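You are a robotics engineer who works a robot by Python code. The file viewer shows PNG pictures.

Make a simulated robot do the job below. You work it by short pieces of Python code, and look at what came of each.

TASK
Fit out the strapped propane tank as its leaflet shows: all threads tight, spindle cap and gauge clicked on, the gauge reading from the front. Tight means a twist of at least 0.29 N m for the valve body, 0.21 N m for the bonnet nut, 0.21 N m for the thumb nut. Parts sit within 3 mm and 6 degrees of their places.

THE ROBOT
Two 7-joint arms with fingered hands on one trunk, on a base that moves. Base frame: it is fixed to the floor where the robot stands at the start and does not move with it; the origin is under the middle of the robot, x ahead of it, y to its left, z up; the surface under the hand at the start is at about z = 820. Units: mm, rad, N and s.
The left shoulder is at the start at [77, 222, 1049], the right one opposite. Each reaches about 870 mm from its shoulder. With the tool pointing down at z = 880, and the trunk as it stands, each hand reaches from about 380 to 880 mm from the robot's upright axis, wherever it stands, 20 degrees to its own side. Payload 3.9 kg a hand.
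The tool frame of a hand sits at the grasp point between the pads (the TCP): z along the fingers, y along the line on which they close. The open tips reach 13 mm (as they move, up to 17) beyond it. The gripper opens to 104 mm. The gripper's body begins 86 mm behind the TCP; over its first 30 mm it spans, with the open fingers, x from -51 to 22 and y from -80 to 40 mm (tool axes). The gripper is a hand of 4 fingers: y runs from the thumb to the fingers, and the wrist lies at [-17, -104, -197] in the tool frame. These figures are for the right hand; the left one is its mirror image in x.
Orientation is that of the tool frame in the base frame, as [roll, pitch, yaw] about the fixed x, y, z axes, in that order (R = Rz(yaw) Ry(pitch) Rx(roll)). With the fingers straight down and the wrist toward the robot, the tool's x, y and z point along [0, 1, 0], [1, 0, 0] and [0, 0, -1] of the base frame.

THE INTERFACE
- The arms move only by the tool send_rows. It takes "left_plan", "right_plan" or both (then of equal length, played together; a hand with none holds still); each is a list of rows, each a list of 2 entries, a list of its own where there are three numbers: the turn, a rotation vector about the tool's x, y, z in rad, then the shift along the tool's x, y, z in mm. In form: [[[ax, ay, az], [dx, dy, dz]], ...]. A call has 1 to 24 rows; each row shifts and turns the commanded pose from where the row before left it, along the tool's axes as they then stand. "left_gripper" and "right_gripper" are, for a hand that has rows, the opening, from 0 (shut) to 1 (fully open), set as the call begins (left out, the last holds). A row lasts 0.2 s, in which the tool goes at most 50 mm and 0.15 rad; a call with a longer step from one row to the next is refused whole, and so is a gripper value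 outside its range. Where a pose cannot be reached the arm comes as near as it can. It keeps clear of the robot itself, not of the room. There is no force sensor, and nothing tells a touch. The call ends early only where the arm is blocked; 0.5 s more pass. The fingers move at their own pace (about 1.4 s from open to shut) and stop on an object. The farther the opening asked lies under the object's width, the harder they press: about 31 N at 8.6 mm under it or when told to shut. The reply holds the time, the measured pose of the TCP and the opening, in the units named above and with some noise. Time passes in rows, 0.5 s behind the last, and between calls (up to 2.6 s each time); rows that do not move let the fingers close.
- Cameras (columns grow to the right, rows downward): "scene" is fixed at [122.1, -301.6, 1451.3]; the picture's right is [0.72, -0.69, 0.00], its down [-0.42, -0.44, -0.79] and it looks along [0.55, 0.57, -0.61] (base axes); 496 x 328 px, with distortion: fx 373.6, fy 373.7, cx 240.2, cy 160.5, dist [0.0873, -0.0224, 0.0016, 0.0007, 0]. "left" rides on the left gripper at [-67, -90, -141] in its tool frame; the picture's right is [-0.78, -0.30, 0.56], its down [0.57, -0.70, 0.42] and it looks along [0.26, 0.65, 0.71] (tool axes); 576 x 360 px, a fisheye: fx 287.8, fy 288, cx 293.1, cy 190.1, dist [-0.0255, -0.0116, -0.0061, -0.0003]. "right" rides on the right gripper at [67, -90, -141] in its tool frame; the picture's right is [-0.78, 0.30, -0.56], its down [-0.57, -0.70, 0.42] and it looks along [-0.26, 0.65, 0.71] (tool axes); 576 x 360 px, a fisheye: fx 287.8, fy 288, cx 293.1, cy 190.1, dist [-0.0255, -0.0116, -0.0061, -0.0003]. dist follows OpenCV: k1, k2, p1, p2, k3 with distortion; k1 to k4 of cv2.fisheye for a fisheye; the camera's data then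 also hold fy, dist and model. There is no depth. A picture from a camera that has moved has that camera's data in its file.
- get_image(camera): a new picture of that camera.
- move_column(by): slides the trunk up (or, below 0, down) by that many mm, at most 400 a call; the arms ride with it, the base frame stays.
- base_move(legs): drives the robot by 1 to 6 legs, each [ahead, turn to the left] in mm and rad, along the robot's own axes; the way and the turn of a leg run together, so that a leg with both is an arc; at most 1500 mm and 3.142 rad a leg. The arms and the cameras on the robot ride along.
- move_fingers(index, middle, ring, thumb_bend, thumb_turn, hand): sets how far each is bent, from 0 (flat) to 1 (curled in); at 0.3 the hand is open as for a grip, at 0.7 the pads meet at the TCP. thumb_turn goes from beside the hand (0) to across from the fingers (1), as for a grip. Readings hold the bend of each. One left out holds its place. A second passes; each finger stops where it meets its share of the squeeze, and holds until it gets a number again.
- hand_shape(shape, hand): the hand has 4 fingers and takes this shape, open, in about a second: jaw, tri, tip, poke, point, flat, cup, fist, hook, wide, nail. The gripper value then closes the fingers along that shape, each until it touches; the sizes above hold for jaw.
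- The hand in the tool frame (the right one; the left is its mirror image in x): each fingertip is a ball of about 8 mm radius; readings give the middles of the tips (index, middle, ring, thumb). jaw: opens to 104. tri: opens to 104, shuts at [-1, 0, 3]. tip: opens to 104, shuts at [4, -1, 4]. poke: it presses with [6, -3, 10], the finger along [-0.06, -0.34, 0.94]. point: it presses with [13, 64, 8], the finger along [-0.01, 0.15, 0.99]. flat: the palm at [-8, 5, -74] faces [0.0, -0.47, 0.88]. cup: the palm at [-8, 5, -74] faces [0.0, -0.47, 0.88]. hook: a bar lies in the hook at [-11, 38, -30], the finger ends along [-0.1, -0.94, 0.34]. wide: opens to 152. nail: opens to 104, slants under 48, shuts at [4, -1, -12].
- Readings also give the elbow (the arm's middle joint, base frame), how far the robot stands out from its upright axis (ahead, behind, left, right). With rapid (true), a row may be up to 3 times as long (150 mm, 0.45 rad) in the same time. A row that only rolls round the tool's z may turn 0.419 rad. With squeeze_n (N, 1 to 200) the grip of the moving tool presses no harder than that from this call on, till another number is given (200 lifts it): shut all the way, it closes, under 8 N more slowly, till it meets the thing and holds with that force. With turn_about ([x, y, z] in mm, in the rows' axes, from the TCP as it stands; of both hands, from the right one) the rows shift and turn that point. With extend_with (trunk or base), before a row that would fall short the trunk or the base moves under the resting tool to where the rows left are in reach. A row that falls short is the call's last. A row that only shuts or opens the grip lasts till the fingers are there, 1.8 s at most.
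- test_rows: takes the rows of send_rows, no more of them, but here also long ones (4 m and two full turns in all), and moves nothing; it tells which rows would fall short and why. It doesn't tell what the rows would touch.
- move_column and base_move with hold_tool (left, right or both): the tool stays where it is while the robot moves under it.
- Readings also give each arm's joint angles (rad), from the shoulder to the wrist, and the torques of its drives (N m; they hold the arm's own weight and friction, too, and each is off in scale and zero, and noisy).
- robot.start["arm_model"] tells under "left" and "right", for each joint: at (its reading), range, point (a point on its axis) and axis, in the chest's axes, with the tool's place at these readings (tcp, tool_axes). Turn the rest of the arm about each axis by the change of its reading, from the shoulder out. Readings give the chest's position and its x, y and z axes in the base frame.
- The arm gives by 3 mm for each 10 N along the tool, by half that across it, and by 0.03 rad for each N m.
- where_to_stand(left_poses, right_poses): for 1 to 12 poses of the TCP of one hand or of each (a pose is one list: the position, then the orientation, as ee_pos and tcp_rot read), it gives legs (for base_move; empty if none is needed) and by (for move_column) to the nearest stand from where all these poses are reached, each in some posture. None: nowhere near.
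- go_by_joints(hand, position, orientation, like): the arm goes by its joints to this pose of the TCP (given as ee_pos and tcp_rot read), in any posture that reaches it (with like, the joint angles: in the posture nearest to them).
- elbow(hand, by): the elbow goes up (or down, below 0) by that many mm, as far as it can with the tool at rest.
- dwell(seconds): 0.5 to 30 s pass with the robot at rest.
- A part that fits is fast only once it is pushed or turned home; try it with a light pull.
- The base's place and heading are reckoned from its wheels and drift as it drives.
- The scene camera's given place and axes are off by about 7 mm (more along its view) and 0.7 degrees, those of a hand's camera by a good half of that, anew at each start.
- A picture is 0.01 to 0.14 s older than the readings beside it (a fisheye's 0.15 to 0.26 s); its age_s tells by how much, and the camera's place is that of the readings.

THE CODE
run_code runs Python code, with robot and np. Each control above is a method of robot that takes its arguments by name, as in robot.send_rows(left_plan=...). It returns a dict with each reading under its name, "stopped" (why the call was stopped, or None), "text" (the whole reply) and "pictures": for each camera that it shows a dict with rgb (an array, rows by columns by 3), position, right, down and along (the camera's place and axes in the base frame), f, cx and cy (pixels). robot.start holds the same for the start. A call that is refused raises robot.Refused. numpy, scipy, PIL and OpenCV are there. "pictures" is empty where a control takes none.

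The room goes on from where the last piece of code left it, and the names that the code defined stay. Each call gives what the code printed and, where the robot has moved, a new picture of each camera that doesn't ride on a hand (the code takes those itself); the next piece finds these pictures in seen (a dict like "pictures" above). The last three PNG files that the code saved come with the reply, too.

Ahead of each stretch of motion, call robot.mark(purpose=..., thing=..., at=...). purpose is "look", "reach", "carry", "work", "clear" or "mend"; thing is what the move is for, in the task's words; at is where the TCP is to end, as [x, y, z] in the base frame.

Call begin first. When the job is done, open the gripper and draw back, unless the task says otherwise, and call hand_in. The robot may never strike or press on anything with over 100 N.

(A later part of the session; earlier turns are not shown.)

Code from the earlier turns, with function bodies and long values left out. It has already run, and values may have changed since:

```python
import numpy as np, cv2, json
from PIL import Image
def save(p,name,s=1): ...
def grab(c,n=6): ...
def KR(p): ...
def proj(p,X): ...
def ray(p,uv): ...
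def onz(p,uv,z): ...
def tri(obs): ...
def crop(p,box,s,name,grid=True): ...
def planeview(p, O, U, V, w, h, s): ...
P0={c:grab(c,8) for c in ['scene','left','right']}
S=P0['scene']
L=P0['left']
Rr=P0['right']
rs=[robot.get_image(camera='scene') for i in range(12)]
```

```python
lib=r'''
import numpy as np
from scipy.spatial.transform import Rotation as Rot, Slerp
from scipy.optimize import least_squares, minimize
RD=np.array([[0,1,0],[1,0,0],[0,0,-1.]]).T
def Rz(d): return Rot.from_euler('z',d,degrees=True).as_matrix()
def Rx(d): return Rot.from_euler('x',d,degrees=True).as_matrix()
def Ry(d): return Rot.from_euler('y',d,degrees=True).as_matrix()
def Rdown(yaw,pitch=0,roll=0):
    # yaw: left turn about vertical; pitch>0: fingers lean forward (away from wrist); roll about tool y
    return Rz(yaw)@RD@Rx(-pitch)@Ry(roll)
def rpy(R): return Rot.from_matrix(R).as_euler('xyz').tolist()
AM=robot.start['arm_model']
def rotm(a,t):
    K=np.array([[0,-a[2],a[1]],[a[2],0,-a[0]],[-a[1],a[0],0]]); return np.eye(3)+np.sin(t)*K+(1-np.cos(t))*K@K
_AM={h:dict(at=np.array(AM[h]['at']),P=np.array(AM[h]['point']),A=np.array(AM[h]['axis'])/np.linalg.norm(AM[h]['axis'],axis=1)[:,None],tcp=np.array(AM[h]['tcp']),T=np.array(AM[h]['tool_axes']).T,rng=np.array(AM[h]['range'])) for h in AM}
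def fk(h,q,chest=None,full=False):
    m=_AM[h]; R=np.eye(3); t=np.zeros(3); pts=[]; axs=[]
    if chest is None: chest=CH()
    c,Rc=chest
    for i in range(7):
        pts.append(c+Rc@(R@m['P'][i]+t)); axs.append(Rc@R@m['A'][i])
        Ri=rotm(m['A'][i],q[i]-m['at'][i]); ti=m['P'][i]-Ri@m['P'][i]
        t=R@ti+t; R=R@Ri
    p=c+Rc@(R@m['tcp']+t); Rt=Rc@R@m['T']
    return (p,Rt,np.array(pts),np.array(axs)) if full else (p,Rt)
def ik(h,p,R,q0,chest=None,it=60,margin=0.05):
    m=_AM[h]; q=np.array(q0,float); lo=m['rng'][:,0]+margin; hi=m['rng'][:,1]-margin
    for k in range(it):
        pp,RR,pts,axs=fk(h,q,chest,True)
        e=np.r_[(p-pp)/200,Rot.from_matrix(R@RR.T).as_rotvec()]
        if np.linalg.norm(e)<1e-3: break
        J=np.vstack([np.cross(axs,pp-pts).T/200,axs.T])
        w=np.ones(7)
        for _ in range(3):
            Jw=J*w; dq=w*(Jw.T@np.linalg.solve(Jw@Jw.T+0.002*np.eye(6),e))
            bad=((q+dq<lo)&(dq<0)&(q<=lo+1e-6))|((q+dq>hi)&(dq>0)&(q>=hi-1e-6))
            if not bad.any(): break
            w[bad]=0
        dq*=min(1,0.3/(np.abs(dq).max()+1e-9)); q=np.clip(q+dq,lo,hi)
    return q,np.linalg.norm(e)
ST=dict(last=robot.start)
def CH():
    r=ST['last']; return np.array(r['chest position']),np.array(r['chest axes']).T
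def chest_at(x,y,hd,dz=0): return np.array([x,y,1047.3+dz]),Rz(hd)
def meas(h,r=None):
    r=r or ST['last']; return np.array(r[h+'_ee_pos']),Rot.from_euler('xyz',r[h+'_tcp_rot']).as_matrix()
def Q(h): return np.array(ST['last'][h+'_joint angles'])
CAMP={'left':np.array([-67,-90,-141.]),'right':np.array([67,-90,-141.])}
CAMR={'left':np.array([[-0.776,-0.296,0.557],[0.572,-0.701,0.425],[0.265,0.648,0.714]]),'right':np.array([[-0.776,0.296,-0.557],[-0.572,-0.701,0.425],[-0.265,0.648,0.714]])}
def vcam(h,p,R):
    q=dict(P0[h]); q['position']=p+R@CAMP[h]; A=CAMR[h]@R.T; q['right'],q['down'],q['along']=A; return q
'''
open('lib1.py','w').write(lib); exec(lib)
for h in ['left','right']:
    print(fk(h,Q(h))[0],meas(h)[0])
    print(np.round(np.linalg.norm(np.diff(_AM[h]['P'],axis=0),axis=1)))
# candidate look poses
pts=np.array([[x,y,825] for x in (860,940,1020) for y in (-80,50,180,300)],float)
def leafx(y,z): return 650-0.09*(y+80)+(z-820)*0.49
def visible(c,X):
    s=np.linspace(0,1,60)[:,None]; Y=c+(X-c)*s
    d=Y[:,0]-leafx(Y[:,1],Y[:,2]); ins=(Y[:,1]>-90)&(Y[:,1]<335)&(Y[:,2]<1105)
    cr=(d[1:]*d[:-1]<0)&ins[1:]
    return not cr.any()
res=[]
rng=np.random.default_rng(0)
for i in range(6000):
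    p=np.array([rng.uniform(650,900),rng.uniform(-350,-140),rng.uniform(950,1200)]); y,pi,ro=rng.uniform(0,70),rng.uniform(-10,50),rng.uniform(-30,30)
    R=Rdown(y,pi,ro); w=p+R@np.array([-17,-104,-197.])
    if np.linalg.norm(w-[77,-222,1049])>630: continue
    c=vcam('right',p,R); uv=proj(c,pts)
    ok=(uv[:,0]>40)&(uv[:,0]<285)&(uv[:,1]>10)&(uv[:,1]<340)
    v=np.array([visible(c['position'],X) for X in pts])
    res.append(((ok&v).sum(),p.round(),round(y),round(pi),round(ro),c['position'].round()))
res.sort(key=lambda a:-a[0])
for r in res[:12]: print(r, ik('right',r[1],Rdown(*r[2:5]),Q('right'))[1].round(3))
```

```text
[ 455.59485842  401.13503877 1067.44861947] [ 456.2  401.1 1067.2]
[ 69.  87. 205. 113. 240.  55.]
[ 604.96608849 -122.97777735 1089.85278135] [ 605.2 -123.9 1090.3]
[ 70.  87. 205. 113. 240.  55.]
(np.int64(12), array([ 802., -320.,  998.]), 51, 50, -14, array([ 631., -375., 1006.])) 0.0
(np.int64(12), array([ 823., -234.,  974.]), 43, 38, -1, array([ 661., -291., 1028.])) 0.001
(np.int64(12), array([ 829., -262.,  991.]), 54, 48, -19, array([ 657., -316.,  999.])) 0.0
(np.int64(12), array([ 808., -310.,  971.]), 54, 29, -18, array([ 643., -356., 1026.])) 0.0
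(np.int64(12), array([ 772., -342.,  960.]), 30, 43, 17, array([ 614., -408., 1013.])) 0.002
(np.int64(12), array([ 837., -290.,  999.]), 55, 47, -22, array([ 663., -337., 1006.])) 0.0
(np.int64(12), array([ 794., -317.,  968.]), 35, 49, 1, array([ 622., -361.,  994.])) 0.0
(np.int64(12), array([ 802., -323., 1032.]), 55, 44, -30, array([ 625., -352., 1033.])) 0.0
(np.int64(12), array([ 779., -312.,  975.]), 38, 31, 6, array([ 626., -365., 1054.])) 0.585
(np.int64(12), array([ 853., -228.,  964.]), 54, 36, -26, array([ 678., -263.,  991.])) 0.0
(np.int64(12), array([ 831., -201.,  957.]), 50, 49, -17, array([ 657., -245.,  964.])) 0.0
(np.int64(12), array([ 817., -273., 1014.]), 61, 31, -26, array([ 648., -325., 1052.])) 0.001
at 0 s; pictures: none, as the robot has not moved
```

```python
lib=r'''
CMD={}
def sync(h): CMD[h]=meas(h)
def upd(r):
    if 'left_ee_pos' in r: ST['last']=r
    if r.get('stopped'): print('STOPPED:',r['stopped'])
    return r
def mkrows(p0,R0,poses):
    rows=[];p,R=p0,R0
    for p1,R1 in poses:
        rows.append([Rot.from_matrix(R.T@R1).as_rotvec().tolist(),(R.T@(p1-p)).tolist()]); p,R=p1,R1
    return rows
def interp(p0,R0,wps,v=40,w=0.13,ease=True,rad=0):
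    # wps: list of (p,R[,v[,w]]); constant-rate rows with gentle start and end; corners rounded by rad rows
    P=[np.array(p0,float)];Rs=[R0];T=[0]
    for wp in wps:
        p1=np.array(wp[0],float);R1=wp[1] if wp[1] is not None else Rs[-1]
        vv=wp[2] if len(wp)>2 else v; ww=wp[3] if len(wp)>3 else w
        t=max(np.linalg.norm(p1-P[-1])/vv,Rot.from_matrix(Rs[-1].T@R1).magnitude()/ww,1e-3)
        P.append(p1);Rs.append(R1);T.append(T[-1]+t)
    P=np.array(P);T=np.array(T);sl=Slerp(T,Rot.from_matrix(np.array(Rs)))
    if ease and T[-1]>2.5:
        n=int(np.ceil(T[-1]+1)); sp=np.ones(n); sp[0]=sp[-1]=0.5; ts=np.cumsum(sp)/sp.sum()*T[-1]
    else:
        n=max(1,int(np.ceil(T[-1]-1e-6))); ts=np.arange(1,n+1)/n*T[-1]
    ts=np.clip(ts,0,T[-1])
    out=[]
    for i,t in enumerate(ts):
        r=min(rad,t,T[-1]-t); tt=t+np.linspace(-r,r,7)
        out.append((np.array([np.interp(tt,T,P[:,k]).mean() for k in range(3)]),sl(t).as_matrix()))
    return out
def play(plans,grip=None,verbose=True,**kw):
    # plans: {hand:[poses]}
    n=max(len(v) for v in plans.values()); grip=grip or {}
    for h in plans: plans[h]=list(plans[h])+[plans[h][-1]]*(n-len(plans[h]))
    k=int(np.ceil(n/24)); step=int(np.ceil(n/k))
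    for i in range(0,n,step):
        a=dict(kw)
        for h in plans:
            a[h+'_plan']=mkrows(*CMD[h],plans[h][i:i+step])
            if i==0 and grip.get(h) is not None: a[h+'_gripper']=float(grip[h])
        r=upd(robot.send_rows(**a))
        for h in plans: CMD[h]=plans[h][i:i+step][-1]
        if r['stopped']:
            print(r['text'][:600]); break
    if verbose:
        for h in plans: rep(h)
    return r
def rep(h):
    p,R=meas(h); r=ST['last']
    print(h,'t',r['time'],'pos',p.round(1),'err',(p-CMD[h][0]).round(1),'rot err',np.degrees(Rot.from_matrix(R@CMD[h][1].T).as_rotvec()).round(1),'w',r[h+'_gripper_width'],'q',Q(h).round(2))
def go(h,wps,grip=None,v=40,w=0.13,rad=0,hold=0,**kw):
    ps=interp(*CMD[h],wps,v,w,rad=rad); ps+=[ps[-1]]*hold
    return play({h:ps},{h:grip},**kw)
def test(h,wps):
    rows=mkrows(*CMD[h],[(np.array(a[0],float),a[1]) for a in wps])
    return robot.test_rows(**{h+'_plan':rows})['text']
def mark(purpose,thing,at): robot.mark(purpose=purpose,thing=thing,at=[round(float(a),1) for a in at])
def column(by):
    r=upd(robot.move_column(by=by))
    for h in CMD: CMD[h]=(CMD[h][0]+[0,0,by],CMD[h][1])
    for h in CMD: rep(h)
    return r
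'''
open('lib2.py','w').write(lib); exec(lib)
CMD['left']=(np.array([455.6,401.1,1067.4]),RD.copy()); CMD['right']=(np.array([605,-123.3,1090.1]),RD.copy())
mark('look','parts behind the leaflet',[780,-130,1360])
r=column(330)
print(r['text'])
print(test('right',[([780,-130,1360],Rdown(15,0))]))
```

```text
left t 4.7 pos [ 456.   401.6 1396.9] err [ 0.4  0.5 -0.5] rot err [-0.  0.  0.] w 103.6 q [ 0.36  1.2   0.51  2.17  1.32 -1.94  0.5 ]
right t 4.7 pos [ 606.  -122.6 1419.2] err [ 1.   0.7 -0.9] rot err [0.1 0.1 0. ] w 103.7 q [ 1.53  1.04 -0.79  1.48 -1.89  1.64 -2.44]
time: 4.7
left_ee_pos: [456.0, 401.6, 1396.9]
left_tcp_rot: [-3.141, 0.0, 1.571]
left_gripper_width: 103.6
left_shape: jaw
left_bend: [0.3, 0.3, 0.3, 0.3, 0.98]
left_fingertips: [[-11.5, 58.8, 3.0], [11.4, 60.1, 4.5], [34.3, 60.1, -0.4], [0.3, -60.2, 0.9]]
left_joint angles: [0.363, 1.196, 0.506, 2.171, 1.321, -1.941, 0.496]
left_joint torques: [11.18, 10.1, 4.87, 1.03, -0.59, 0.81, 0.04]
left_elbow: [160.3, 488.4, 1303.6]
right_ee_pos: [606.0, -122.6, 1419.2]
right_tcp_rot: [-3.14, -0.001, 1.571]
right_gripper_width: 103.7
right_shape: jaw
right_bend: [0.3, 0.3, 0.3, 0.3, 0.98]
right_fingertips: [[12.2, 58.4, 2.8], [-11.0, 60.0, 3.6], [-35.5, 59.7, -0.2], [0.5, -59.2, 0.2]]
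right_joint angles: [1.534, 1.038, -0.787, 1.484, -1.89, 1.644, -2.438]
right_joint torques: [14.62, 4.58, 8.87, -1.17, 0.13, -0.61, 0.06]
right_elbow: [318.6, -384.7, 1462.9]
trunk travel left (down, up): [-830.0, 110.0]
robot x, y, heading: [3.3, 0.4, 0.0]
stands out: [682.0, 235.0, 568.0, 461.0]
chest position: [0.8, -0.1, 1376.6]
chest axes: [[1.0, 0.0, -0.0004], [0.0, 1.0, -0.0002], [0.0004, 0.0002, 1.0]]
right hand would fall short: row 1 (row 1: joint 7 at its end (1 is at the shoulder); short by 31.0 mm and 0.052 rad; another posture of the arm reaches the last pose; with extend_with the robot looks for a place from which the rows are in reach)
right fingertips at the last pose, as now bent (base frame): [[834.0, -103.0, 1357.0], [840.0, -125.0, 1356.0], [847.0, -148.0, 1360.0], [722.0, -146.0, 1359.0]]
at 5 s; pictures: scene
```

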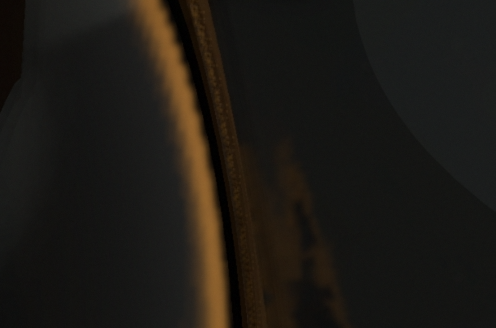

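```python
P1={c:grab(c,6) for c in ['left','right']}
save(P1['left'],'a.png',2.5); save(P1['right'],'b.png',2.5)
for p,y,pi in [([760,-130,1360],0,0),([780,-130,1380],0,10),([790,-130,1390],10,15),([770,-130,1370],5,5)]:
    print(p,y,pi,vcam('right',np.array(p),Rdown(y,pi))['position'].round(),test('right',[(p,Rdown(y,pi))]))
```

```text
[760, -130, 1360] 0 0 [ 670.  -63. 1501.] every row is in reach
right fingertips at the last pose, as now bent (base frame): [[819.0, -118.0, 1357.0], [820.0, -141.0, 1356.0], [820.0, -165.0, 1360.0], [700.0, -130.0, 1359.0]]
[780, -130, 1380] 0 10 [ 667.  -63. 1503.] every row is in reach
right fingertips at the last pose, as now bent (base frame): [[838.0, -118.0, 1387.0], [839.0, -141.0, 1386.0], [839.0, -165.0, 1390.0], [721.0, -130.0, 1369.0]]
[790, -130, 1390] 10 15 [ 657.  -85. 1503.] every row is in reach
right fingertips at the last pose, as now bent (base frame): [[844.0, -108.0, 1402.0], [850.0, -131.0, 1402.0], [853.0, -154.0, 1405.0], [733.0, -140.0, 1374.0]]
[770, -130, 1370] 5 5 [ 663.  -72. 1503.] every row is in reach
right fingertips at the last pose, as now bent (base frame): [[827.0, -113.0, 1372.0], [831.0, -136.0, 1371.0], [832.0, -160.0, 1375.0], [710.0, -135.0, 1364.0]]
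at 5 s; pictures: scene, a.png, b.png
```

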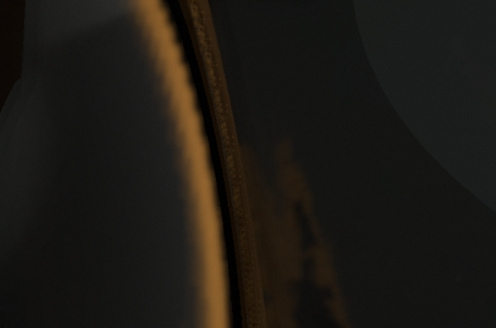

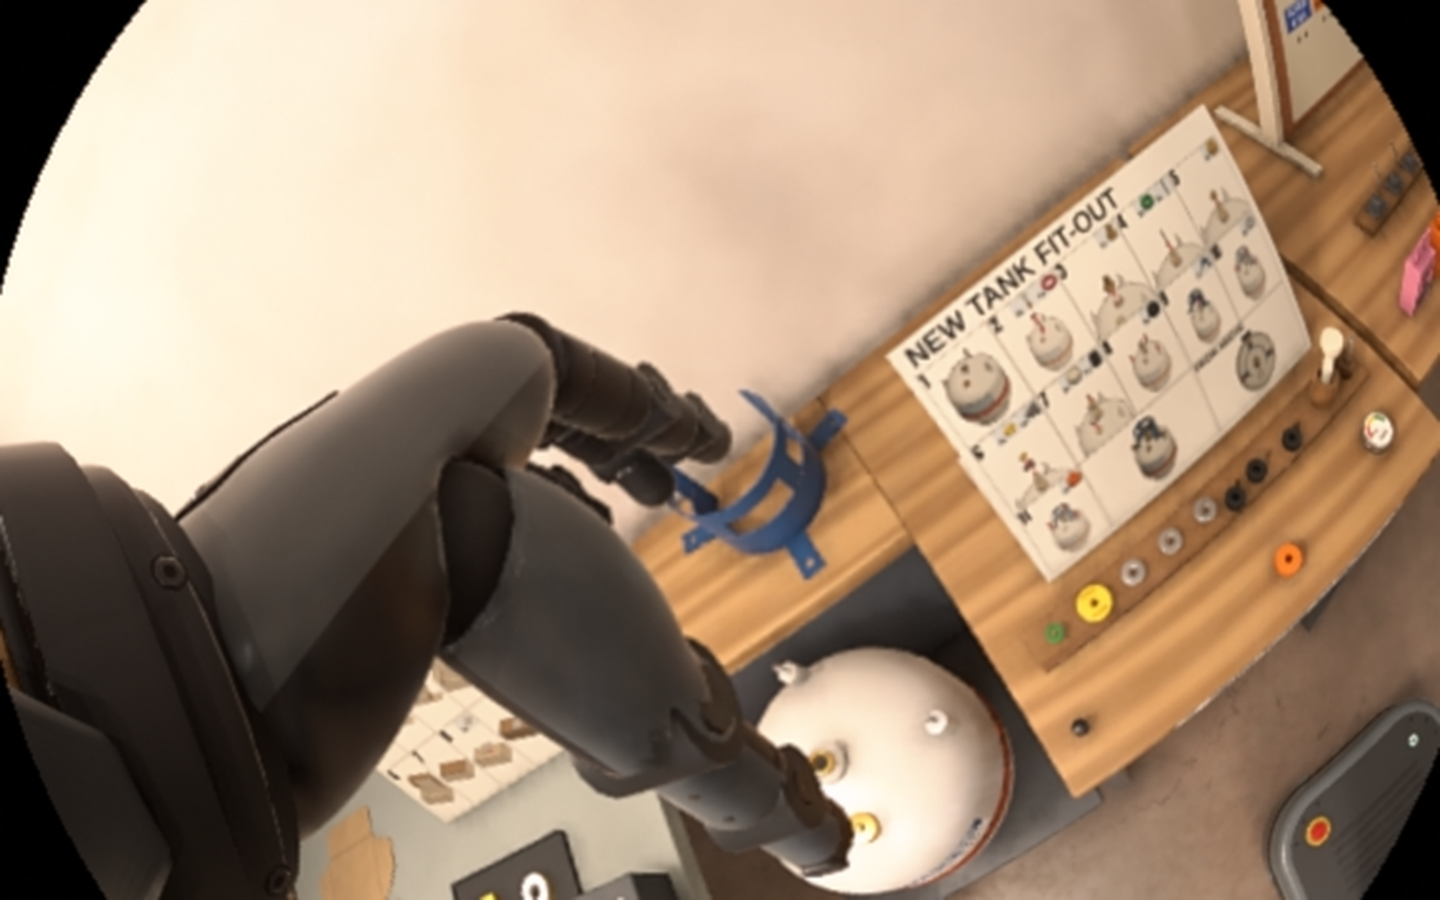

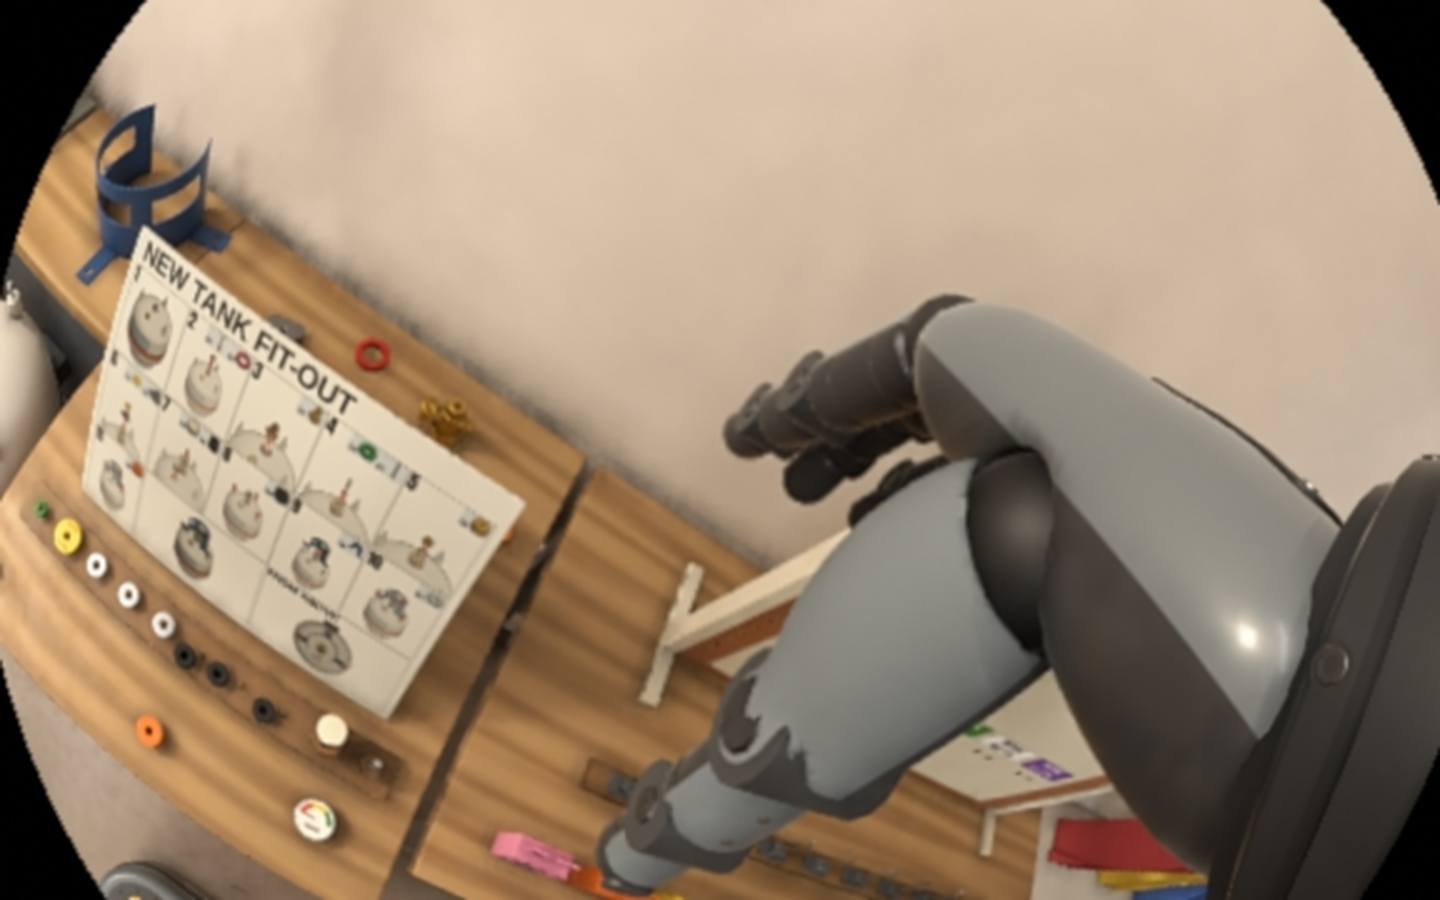

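```python
mark('look','parts behind the leaflet',[775,-130,1375])
r=go('right',[([775,-130,1375],Rdown(2,6))])
P2={c:grab(c,6) for c in ['right']}
save(P2['right'],'a.png',2.5)
crop(P2['right'],(20,80,270,300),6,'b.png')
```

```text
right t 6.4 pos [ 773.5 -130.6 1374.4] err [-1.5 -0.6 -0.6] rot err [ 0.1  0.2 -0.4] w 103.4 q [ 1.59  0.72 -0.88  0.8  -2.03  1.26 -2.79]
at 6 s; pictures: scene, a.png, b.png
```

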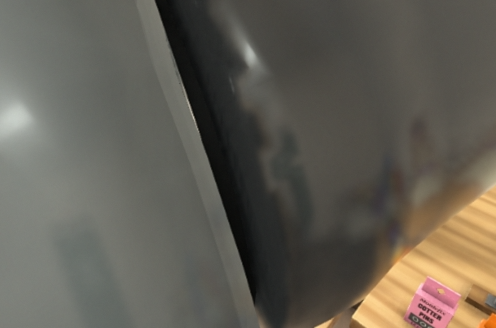

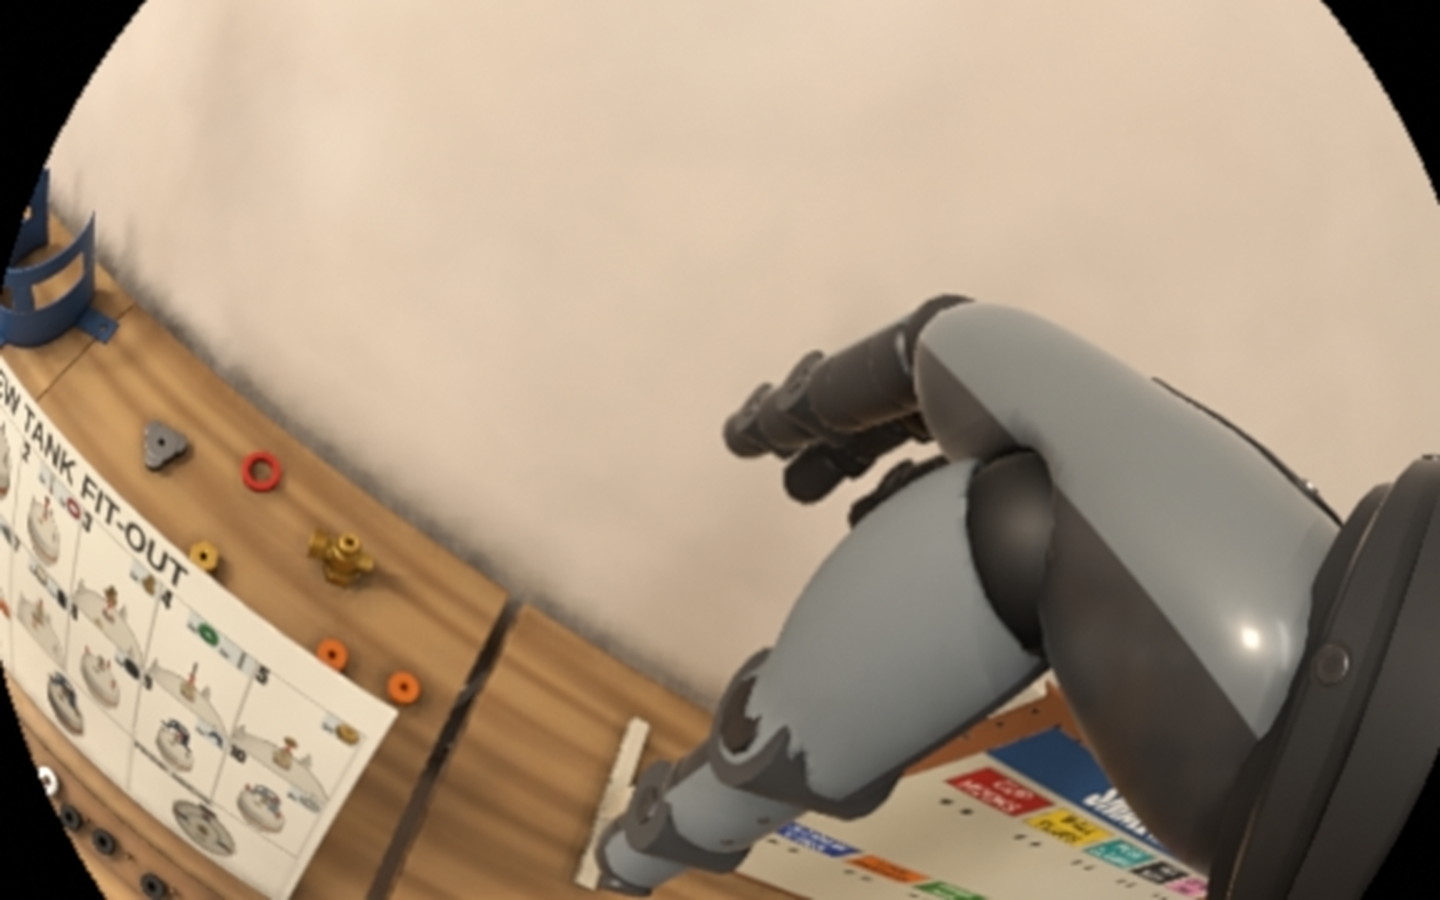

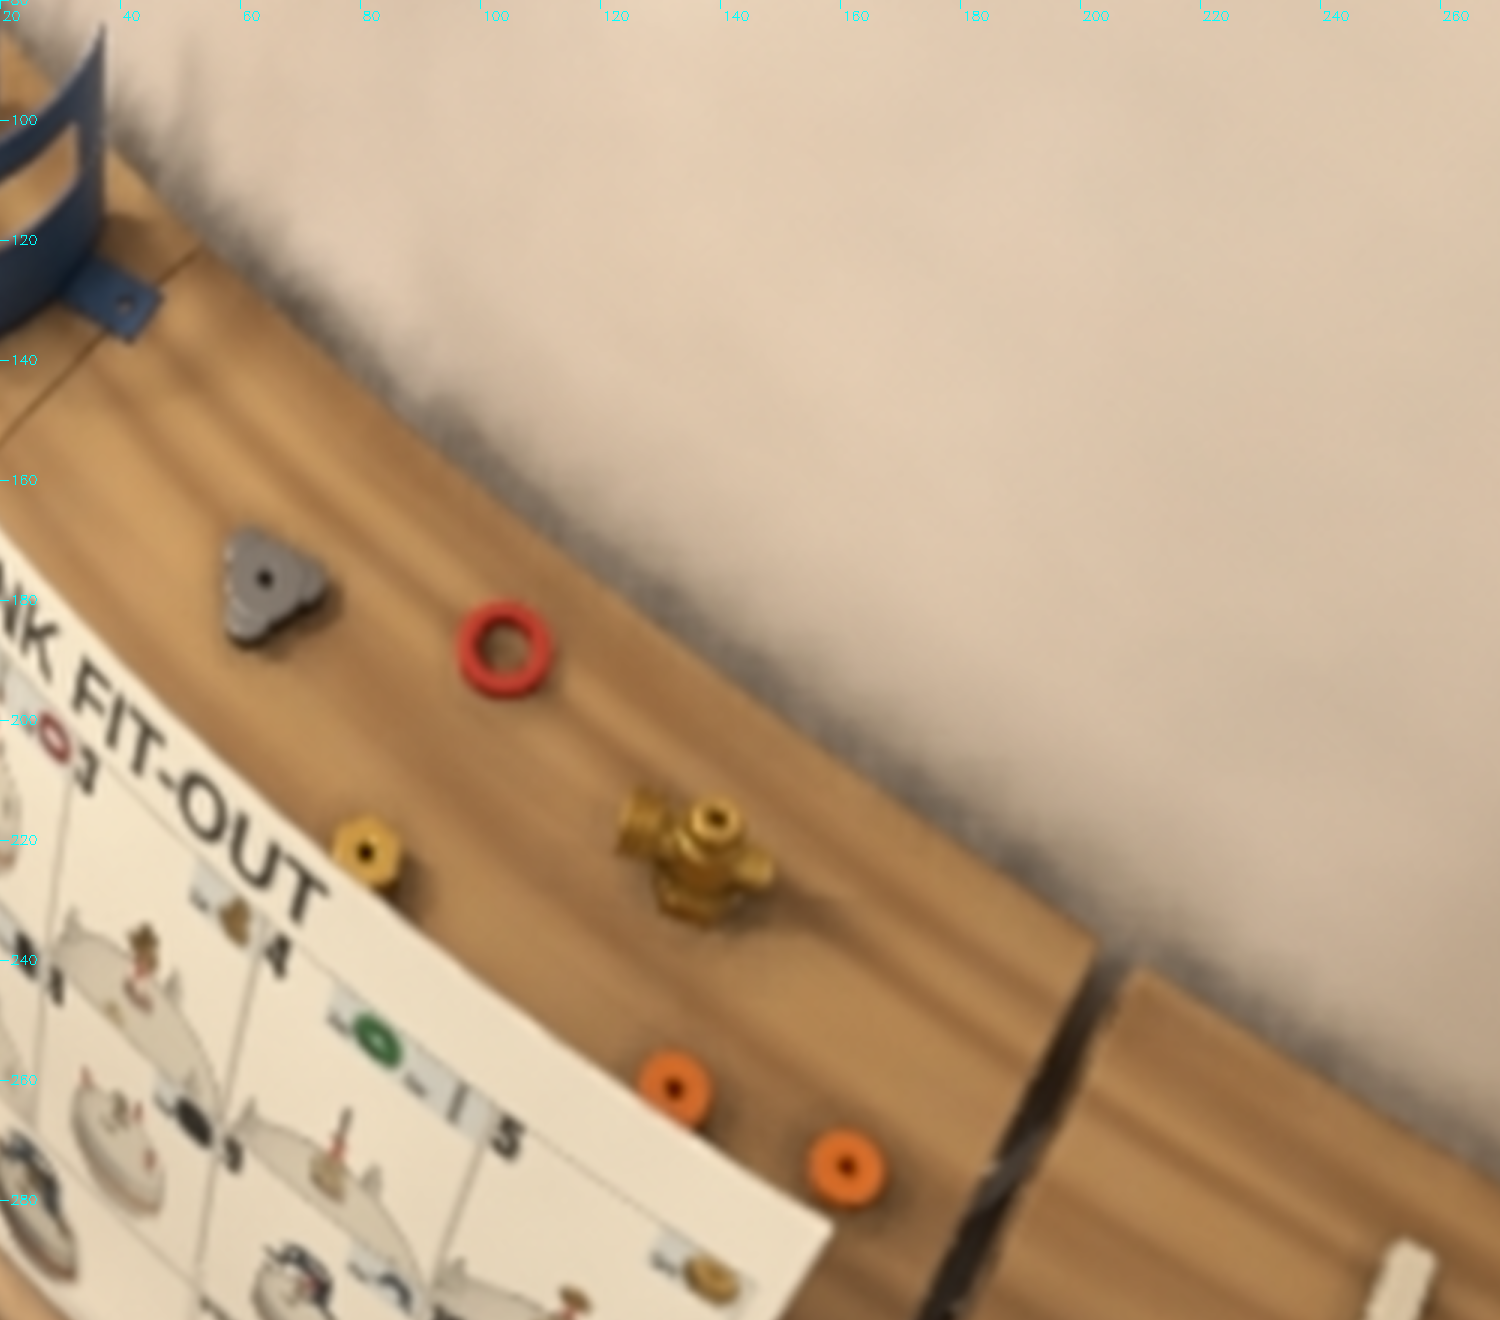

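```python
lib=r'''
def darkc(p,uv,r=2.2,sign=1,it=6):
    g=p['rgb'].astype(float).mean(2)*sign; uv=np.array(uv,float)
    for k in range(it):
        a=np.linspace(-r,r,21);X,Y=np.meshgrid(a,a);m=X**2+Y**2<=r*r
        v=cv2.remap(g.astype(np.float32),(uv[0]+X).astype(np.float32),(uv[1]+Y).astype(np.float32),cv2.INTER_CUBIC)
        w=np.clip(np.percentile(v[m],60)-v,0,None)*m
        uv=uv+[(w*X).sum()/w.sum(),(w*Y).sum()/w.sum()]
    return uv
CAL={c:np.zeros(6) for c in ['scene','left','right']}
def cal(p,c,x=None,extra=None):
    # x: rotation (deg, camera axes), shift (mm, camera axes)
    x=CAL[c] if x is None else x
    if extra is not None: x=x+extra
    K,R=KR(p); q=dict(p); q['position']=p['position']+R.T@x[3:]
    q['right'],q['down'],q['along']=Rot.from_rotvec(np.radians(x[:3])).as_matrix().T@R
    return q
'''
open('lib3.py','w').write(lib); exec(lib)
V={'S':(P0['scene'],'scene'),'L0':(P0['left'],'left'),'R0':(P0['right'],'right'),'L1':(P1['left'],'left'),'R1':(P1['right'],'right'),'R2':(P2['right'],'right')}
def h25(u,v): return (u/2.5-0.3,v/2.5-0.3)
def s3(u,v): return (u/3-0.33,v/3-0.33)
O={
'yellow':{'S':(198.25,168.25),'L0':h25(1024,449),'L1':h25(1094,602),'R1':h25(67,536)},
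'w1':{'S':(212.1,177),'L0':h25(1088,397),'L1':h25(1133,571),'R0':h25(7,386),'R1':h25(96,564)},
'w2':{'S':(226.7,186.2),'L0':h25(1145,349),'L1':h25(1170,540),'R0':h25(42,430),'R1':h25(128,594)},
'w3':{'S':(242,196),'L0':h25(1197,301),'L1':h25(1205,509),'R0':h25(88,478),'R1':h25(163,623),'R2':h25(45,780)},
's1':{'S':(249.7,206.7),'L0':h25(1243,285),'R0':h25(114,531),'R1':h25(185,654),'R2':h25(71,816)},
's2':{'S':(264.5,213.8),'L0':h25(1270,248),'R0':h25(166,563),'R1':h25(217,673),'R2':h25(103,840)},
's3':{'S':(284.3,227.8),'L0':h25(1314,209),'R0':h25(241,629),'R1':h25(263,709),'R2':h25(152,884)},
'n1':{'S':(223.7,229.3),'L0':h25(1343,370),'L1':h25(1288,558),'R0':h25(47,661),'R1':h25(149,731)},
'n2':{'S':(404.2,183.6),'R2':(161.2,274.3)},
}
for n in O:
    for v in O[n]:
        u=darkc(V[v][0],O[n][v]); d=np.linalg.norm(u-O[n][v])
        if d<1.0: O[n][v]=tuple(u)
        else: print('kept',n,v,d)
O.update({
'green':{'S':(185.25,160.3),'L0':h25(959,499),'L1':h25(1054,632),'R1':h25(41,509)},
'cap':{'S':(150.1,176.0),'L0':h25(1006,659),'L1':h25(1080,727)},
'lTL':{'S':(245,50.3),'L0':(256,22.5),'L1':h25(886,357),'R1':h25(144,226)},
'lTR':{'R0':(319,80),'L1':h25(1203,104),'R1':h25(526,503),'R2':(158.8,284.8)},
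'lBL':{'S':(207.3,159.7),'L0':(381.5,171.3),'L1':h25(1049,582),'R0':(4.7,114.5),'R1':h25(82,488)},
'lBR':{'S':(346.5,244),'L0':(526.7,45.3),'L1':h25(1311,346),'R0':(184.7,260.8),'R1':h25(388,718)},
'tFL':{'S':(123.3,182.8),'L0':h25(1000,786),'L1':h25(1075,797)},
'tBR':{'S':(449,166.3),'R1':h25(585,458),'R2':(203,237)},
'tBL':{'L1':h25(820,398),'R1':h25(245,217),'R2':(53.5,121.7)},
'tube':{'S':(320.4,208),'L0':h25(1337,52),'L1':h25(1330,337),'R0':h25(376,646),'R1':h25(331,729)},
'gauge':{'S':(301,273.3),'L1':h25(1379,429),'R0':h25(331,830),'R1':h25(315,819)},
'stR':{'S':(150.2,136.3),'L0':h25(755,643)},
'stL':{'S':(100.6,105.5),'L0':h25(504,803)},
'stB':{'S':(163.5,102.8),'L1':h25(776,667),'R1':h25(10,285)},
'gpin':{'S':(108.3,134.5),'L0':h25(661,815),'L1':h25(860,828)},
'neck':{'S':(130.8,118),'L1':h25(823,763)},
'footF':{'S':(206.2,105.7),'L1':h25(810,563),'R1':h25(91,270)},
'footR':{'L0':(273,106),'L1':h25(833,420),'R1':h25(218,241),'R2':(41,130.2)},
'ring':{'R1':h25(372,354),'R2':(104.2,188)},
'valve':{'R1':h25(455,405),'R2':(139.3,216.3)},
})
def BA(V,O,known={},sig=0.6,verbose=True,x0=None,vsig=None):
    cams=['scene','left','right']; vs=[v for v in V if V[v][1]!='scene' and any(v in O[n] for n in O)]; ns=[n for n in O if len(O[n])>=2 or n in known]
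    X0=[known[n][0] if n in known else tri([(cal(*V[v]),O[n][v]) for v in O[n]])[0] for n in ns]
    x=np.r_[np.concatenate([CAL[c] for c in cams]),np.zeros(6*len(vs)),np.ravel(X0)]
    byv={v:[i for i,n in enumerate(ns) if v in O[n]] for v in V}; uv={v:np.array([O[ns[i]][v] for i in byv[v]]) for v in V}
    def f(x,det=False):
        C={c:x[6*i:6*i+6] for i,c in enumerate(cams)}; E={v:x[18+6*i:24+6*i] for i,v in enumerate(vs)}; X=x[18+6*len(vs):].reshape(-1,3)
        r=[C['scene']/[.7,.7,.7,7,7,12],C['left']/[.45,.45,.45,4,4,6],C['right']/[.45,.45,.45,4,4,6]]
        r+=[E[v]/(vsig[v] if vsig and v in vsig else [.04,.04,.04,.3,.3,.3]) for v in vs]; D={}
        for v in V:
            if not byv[v]: continue
            d=proj(cal(V[v][0],V[v][1],C[V[v][1]],E.get(v)),X[byv[v]])-uv[v]; D[v]=d
            dd=d.ravel()/sig; r.append(np.sign(dd)*np.sqrt(2*(np.sqrt(1+dd**2/2)-1)*2))
        for n in known: r.append((X[ns.index(n)]-known[n][0])/known[n][1])
        return (C,E,X,D) if det else np.concatenate(r)
    s=least_squares(f,x); C,E,X,D=f(s.x,True)
    cov=np.linalg.inv(s.jac.T@s.jac); sd=np.sqrt(np.diag(cov))
    if verbose:
        for i,c in enumerate(cams): print(c,C[c].round(2),sd[6*i:6*i+6].round(2))
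        for i,n in enumerate(ns): print(n,X[i].round(1),sd[18+6*len(vs)+3*i:][:3].round(1),{v:D[v][byv[v].index(i)].round(1).tolist() for v in O[n]})
    return C,dict(zip(ns,X)),E
C,X,E=BA(V,O)
```

```text
kept w3 L0 1.15584407169587
kept w3 R2 3.3476717346711142
kept s1 L0 1.0042293486614493
kept s1 R2 1.0281967593861372
scene [-0.62  1.33  0.64  2.23  0.69  4.46] [0.27 0.22 0.24 3.94 4.5  3.88]
left [ 0.47  0.34  0.08 -0.22  3.22 -4.57] [0.17 0.15 0.16 2.89 2.9  3.74]
right [-0.37  0.26 -0.1   1.98 -1.69  4.71] [0.16 0.15 0.13 2.92 2.86 3.67]
yellow [577.2 294.2 841.9] [3.6 3.1 4.1] {'S': [-0.1, 0.1], 'L0': [-0.3, -0.1], 'L1': [0.3, 0.1], 'R1': [0.1, 0.2]}
w1 [580.  244.8 840. ] [3.5 3.  3.9] {'S': [-0.1, 0.3], 'L0': [-0.2, -0.1], 'L1': [0.1, -0.1], 'R0': [-0.2, 0.0], 'R1': [0.2, -0.0]}
w2 [582.  194.7 840. ] [3.5 3.  3.8] {'S': [-0.1, 0.3], 'L0': [-0.2, -0.1], 'L1': [0.0, -0.2], 'R0': [-0.2, 0.0], 'R1': [0.1, 0.0]}
w3 [584.4 144.4 840.5] [3.5 3.  3.8] {'S': [-0.0, -0.0], 'L0': [0.4, 0.5], 'L1': [0.1, -0.5], 'R0': [-0.4, -0.4], 'R1': [0.1, -0.0], 'R2': [0.7, -0.1]}
s1 [574.1 109.7 838.4] [3.4 3.  3.8] {'S': [0.0, 0.1], 'L0': [0.0, -0.0], 'R0': [0.2, 0.0], 'R1': [0.1, -0.0], 'R2': [-0.8, 0.0]}
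s2 [581.4  70.8 839.4] [3.5 3.  3.8] {'S': [0.0, -0.0], 'L0': [0.3, 0.1], 'R0': [-0.1, -0.1], 'R1': [0.2, -0.0], 'R2': [-0.0, -0.1]}
s3 [580.1  13.6 840.2] [3.5 3.  3.9] {'S': [-0.3, -0.3], 'L0': [0.3, 0.2], 'R0': [0.5, -0.0], 'R1': [0.0, 0.0], 'R2': [-0.2, -0.2]}
n1 [486.6 103.2 837. ] [3.4 2.9 3.8] {'S': [0.0, -0.0], 'L0': [0.1, 0.1], 'L1': [0.1, -0.1], 'R0': [-0.0, -0.1], 'R1': [0.2, -0.1]}
n2 [899.8 -98.3 837. ] [4.5 3.5 5.4] {'S': [-0.0, -0.0], 'R2': [0.0, 0.0]}
green [575.7 343.8 842.1] [3.7 3.1 4.2] {'S': [0.3, -0.2], 'L0': [0.1, 0.2], 'L1': [0.3, 0.2], 'R1': [0.0, -0.6]}
cap [481.7 369.3 829.2] [3.6 3.1 4.5] {'S': [0.2, -0.1], 'L0': [0.0, 0.2], 'L1': [0.1, -0.1]}
lTL [ 780.1  329.1 1086. ] [3.7 3.2 3.6] {'S': [0.2, -0.2], 'L0': [0.2, 0.2], 'L1': [-0.2, -0.5], 'R1': [-0.6, 0.1]}
lTR [ 799.   -91.2 1085.3] [3.7 3.1 3.6] {'R0': [0.4, 0.2], 'L1': [-0.6, -0.0], 'R1': [-0.2, 0.4], 'R2': [-0.3, -0.3]}
lBL [630.  321.4 826.9] [3.6 3.1 4. ] {'S': [-0.2, -0.2], 'L0': [-0.3, -0.2], 'L1': [0.0, 0.1], 'R0': [0.1, 0.5], 'R1': [0.0, 0.1]}
lBR [648.7 -98.7 826.2] [3.7 3.1 4.1] {'S': [0.1, -0.2], 'L0': [0.2, 0.5], 'L1': [0.1, -0.4], 'R0': [0.1, -0.4], 'R1': [-0.1, 0.6]}
tFL [423.7 406.1 818.4] [3.5 3.2 4.7] {'S': [-0.5, 0.2], 'L0': [-0.2, -0.3], 'L1': [0.2, -0.0]}
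tBR [1060.9 -142.2  824.3] [5.7 3.8 6.6] {'S': [-0.0, 0.1], 'R1': [0.3, -0.7], 'R2': [-0.2, 0.4]}
tBL [1036.1  432.7  823.2] [5.2 4.5 6.1] {'L1': [-0.4, -0.3], 'R1': [0.0, 1.0], 'R2': [-0.1, -0.2]}
tube [593.5 -54.7 937.9] [3.5 3.  3.7] {'S': [0.1, 0.2], 'L0': [-0.2, -0.2], 'L1': [0.5, 0.5], 'R0': [-0.1, -0.2], 'R1': [0.2, 0.1]}
gauge [516.7 -79.9 837.2] [3.5 3.  4.2] {'S': [-0.0, -0.1], 'L1': [-0.5, 0.1], 'R0': [0.2, 0.3], 'R1': [-0.2, -0.0]}
stR [570.6 496.2 845.3] [4.3 3.9 5.4] {'S': [-0.2, 0.2], 'L0': [-0.0, -0.1]}
stL [559.7 745.2 847.3] [ 6.5 11.8  9.9] {'S': [0.2, -0.1], 'L0': [0.0, 0.2]}
stB [716.7 630.9 841.8] [4.4 4.5 5.6] {'S': [0.5, -0.1], 'L1': [0.2, 0.4], 'R1': [-0.2, -0.2]}
gpin [506.1 618.4 822.4] [4.  4.2 5.3] {'S': [-0.1, 0.3], 'L0': [-0.3, -0.0], 'L1': [0.3, -0.2]}
neck [586.8 620.9 843.9] [4.2 4.2 5.5] {'S': [-0.2, 0.1], 'L1': [-0.0, -0.2]}
footF [825.3 547.6 821.6] [4.7 4.3 5.7] {'S': [0.4, -0.0], 'L1': [-0.3, -0.1], 'R1': [-0.4, 0.3]}
footR [982.2 431.9 828.1] [4.5 3.8 4.6] {'L0': [-0.2, -0.1], 'L1': [0.1, 0.3], 'R1': [0.0, -0.7], 'R2': [0.2, 0.6]}
ring [998.9 154.  817.5] [10.   6.3 17.1] {'R1': [0.0, 0.0], 'R2': [-0.0, -0.0]}
valve [972.7  21.9 876.6] [ 9.2  4.1 15.4] {'R1': [0.3, 0.3], 'R2': [-0.2, -0.2]}
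at 6 s; pictures: none, as the robot has not moved
```

```python
for n in ['tFL','tBR','tBL']: pass
known={n:(np.array([X[n][0],X[n][1],820.]),np.array([100,100,1.5])) for n in ['tFL','tBR','tBL']}
C,X,E=BA(V,O,known,verbose=False); CAL.update(C); print({c:C[c].round(2) for c in C})
for n in X: print(n,X[n].round(1))
W={v:cal(*V[v]) for v in V}
for n,uv,z in [('wheel',(64.2,176.5),835),('ring',(104.2,188),826),('bonnet',(81,222),838),('n3',(132.5,261.3),835),('valvetop',(139.3,216.3),880),('valvebase',(136.5,227),830)]:
    print(n,onz(W['R2'],uv,z).round(1))
print('estop',tri([(W['L0'],h25(1363,834)),(W['L1'],h25(1318,831))]))
def topview(p,x0,x1,y0,y1,z,s,grid=50):
    im=planeview(p,[x1,y1,z],[0,-1,0],[-1,0,0],y1-y0,x1-x0,s).copy()
    for y in range(int(-(-y0//grid)*grid),int(y1),grid):
        u=int((y1-y)*s); cv2.line(im,(u,0),(u,8),(0,255,255),1); cv2.putText(im,str(y),(u+2,20),0,0.4,(0,255,255),1)
    for x in range(int(-(-x0//grid)*grid),int(x1),grid):
        v=int((x1-x)*s); cv2.line(im,(0,v),(8,v),(0,255,255),1); cv2.putText(im,str(x),(10,v+4),0,0.4,(0,255,255),1)
    return im
a=topview(W['R1'],350,1100,-600,800,820,1.0); b=topview(W['L1'],300,1100,-400,1000,820,1.0)
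Image.fromarray(np.vstack([a,b])).save('a.png')
zb=tri([(W['L0'],h25(1363,834)),(W['L1'],h25(1318,831))])[0][2]-15
Image.fromarray(np.vstack([topview(W['L1'],0,600,-400,800,zb,1.0),topview(W['R1'],0,600,-400,800,zb,1.0)])).save('b.png')
Image.fromarray(np.vstack([topview(W['S'],100,800,-400,1000,0,1.0),topview(W['L1'],100,800,-400,1000,0,1.0)])).save('c.png')
```

```text
{'scene': array([-0.72,  1.27,  0.77,  3.03, -0.37,  4.38]), 'left': array([ 0.44,  0.33,  0.09,  0.2 ,  3.41, -4.18]), 'right': array([-0.38,  0.26, -0.1 ,  1.5 , -1.42,  5.07])}
yellow [577.  294.3 841.4]
w1 [579.8 244.9 839.4]
w2 [581.8 194.8 839.4]
w3 [584.3 144.6 839.8]
s1 [573.9 109.8 837.7]
s2 [581.2  70.9 838.6]
s3 [579.9  13.8 839.4]
n1 [486.4 103.3 836.5]
n2 [900.1 -98.4 834.9]
green [575.4 343.9 841.6]
cap [481.4 369.3 829.2]
lTL [ 780.2  329.1 1085.1]
lTR [ 798.9  -91.1 1084.5]
lBL [629.8 321.5 826.2]
lBR [648.6 -98.7 825.1]
tFL [423.2 405.8 819.7]
tBR [1062.9 -142.3  820.2]
tBL [1037.4  433.8  820.2]
tube [593.4 -54.6 937.2]
gauge [516.5 -79.8 836.4]
stR [570.2 496.  845.1]
stL [558.9 743.9 847.9]
stB [716.6 631.1 841.1]
gpin [505.7 618.1 822.5]
neck [586.4 620.8 843.7]
footF [825.4 547.9 820.4]
footR [982.2 432.1 827.1]
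ring [999.  154.2 816.2]
valve [972.8  22.  875.4]
wheel [935.2 255.6 835. ]
ring [994.4 150.6 826. ]
bonnet [875.9 134.6 838. ]
n3 [883.9 -24.4 835. ]
valvetop [970.5  20.3 880. ]
valvebase [965.6  16.4 830. ]
estop (array([146.22518478, 116.9846788 , 248.17810487]), [[-0.1, 0.5], [0.1, -0.4]])
at 6 s; pictures: a.png, b.png, c.png
```

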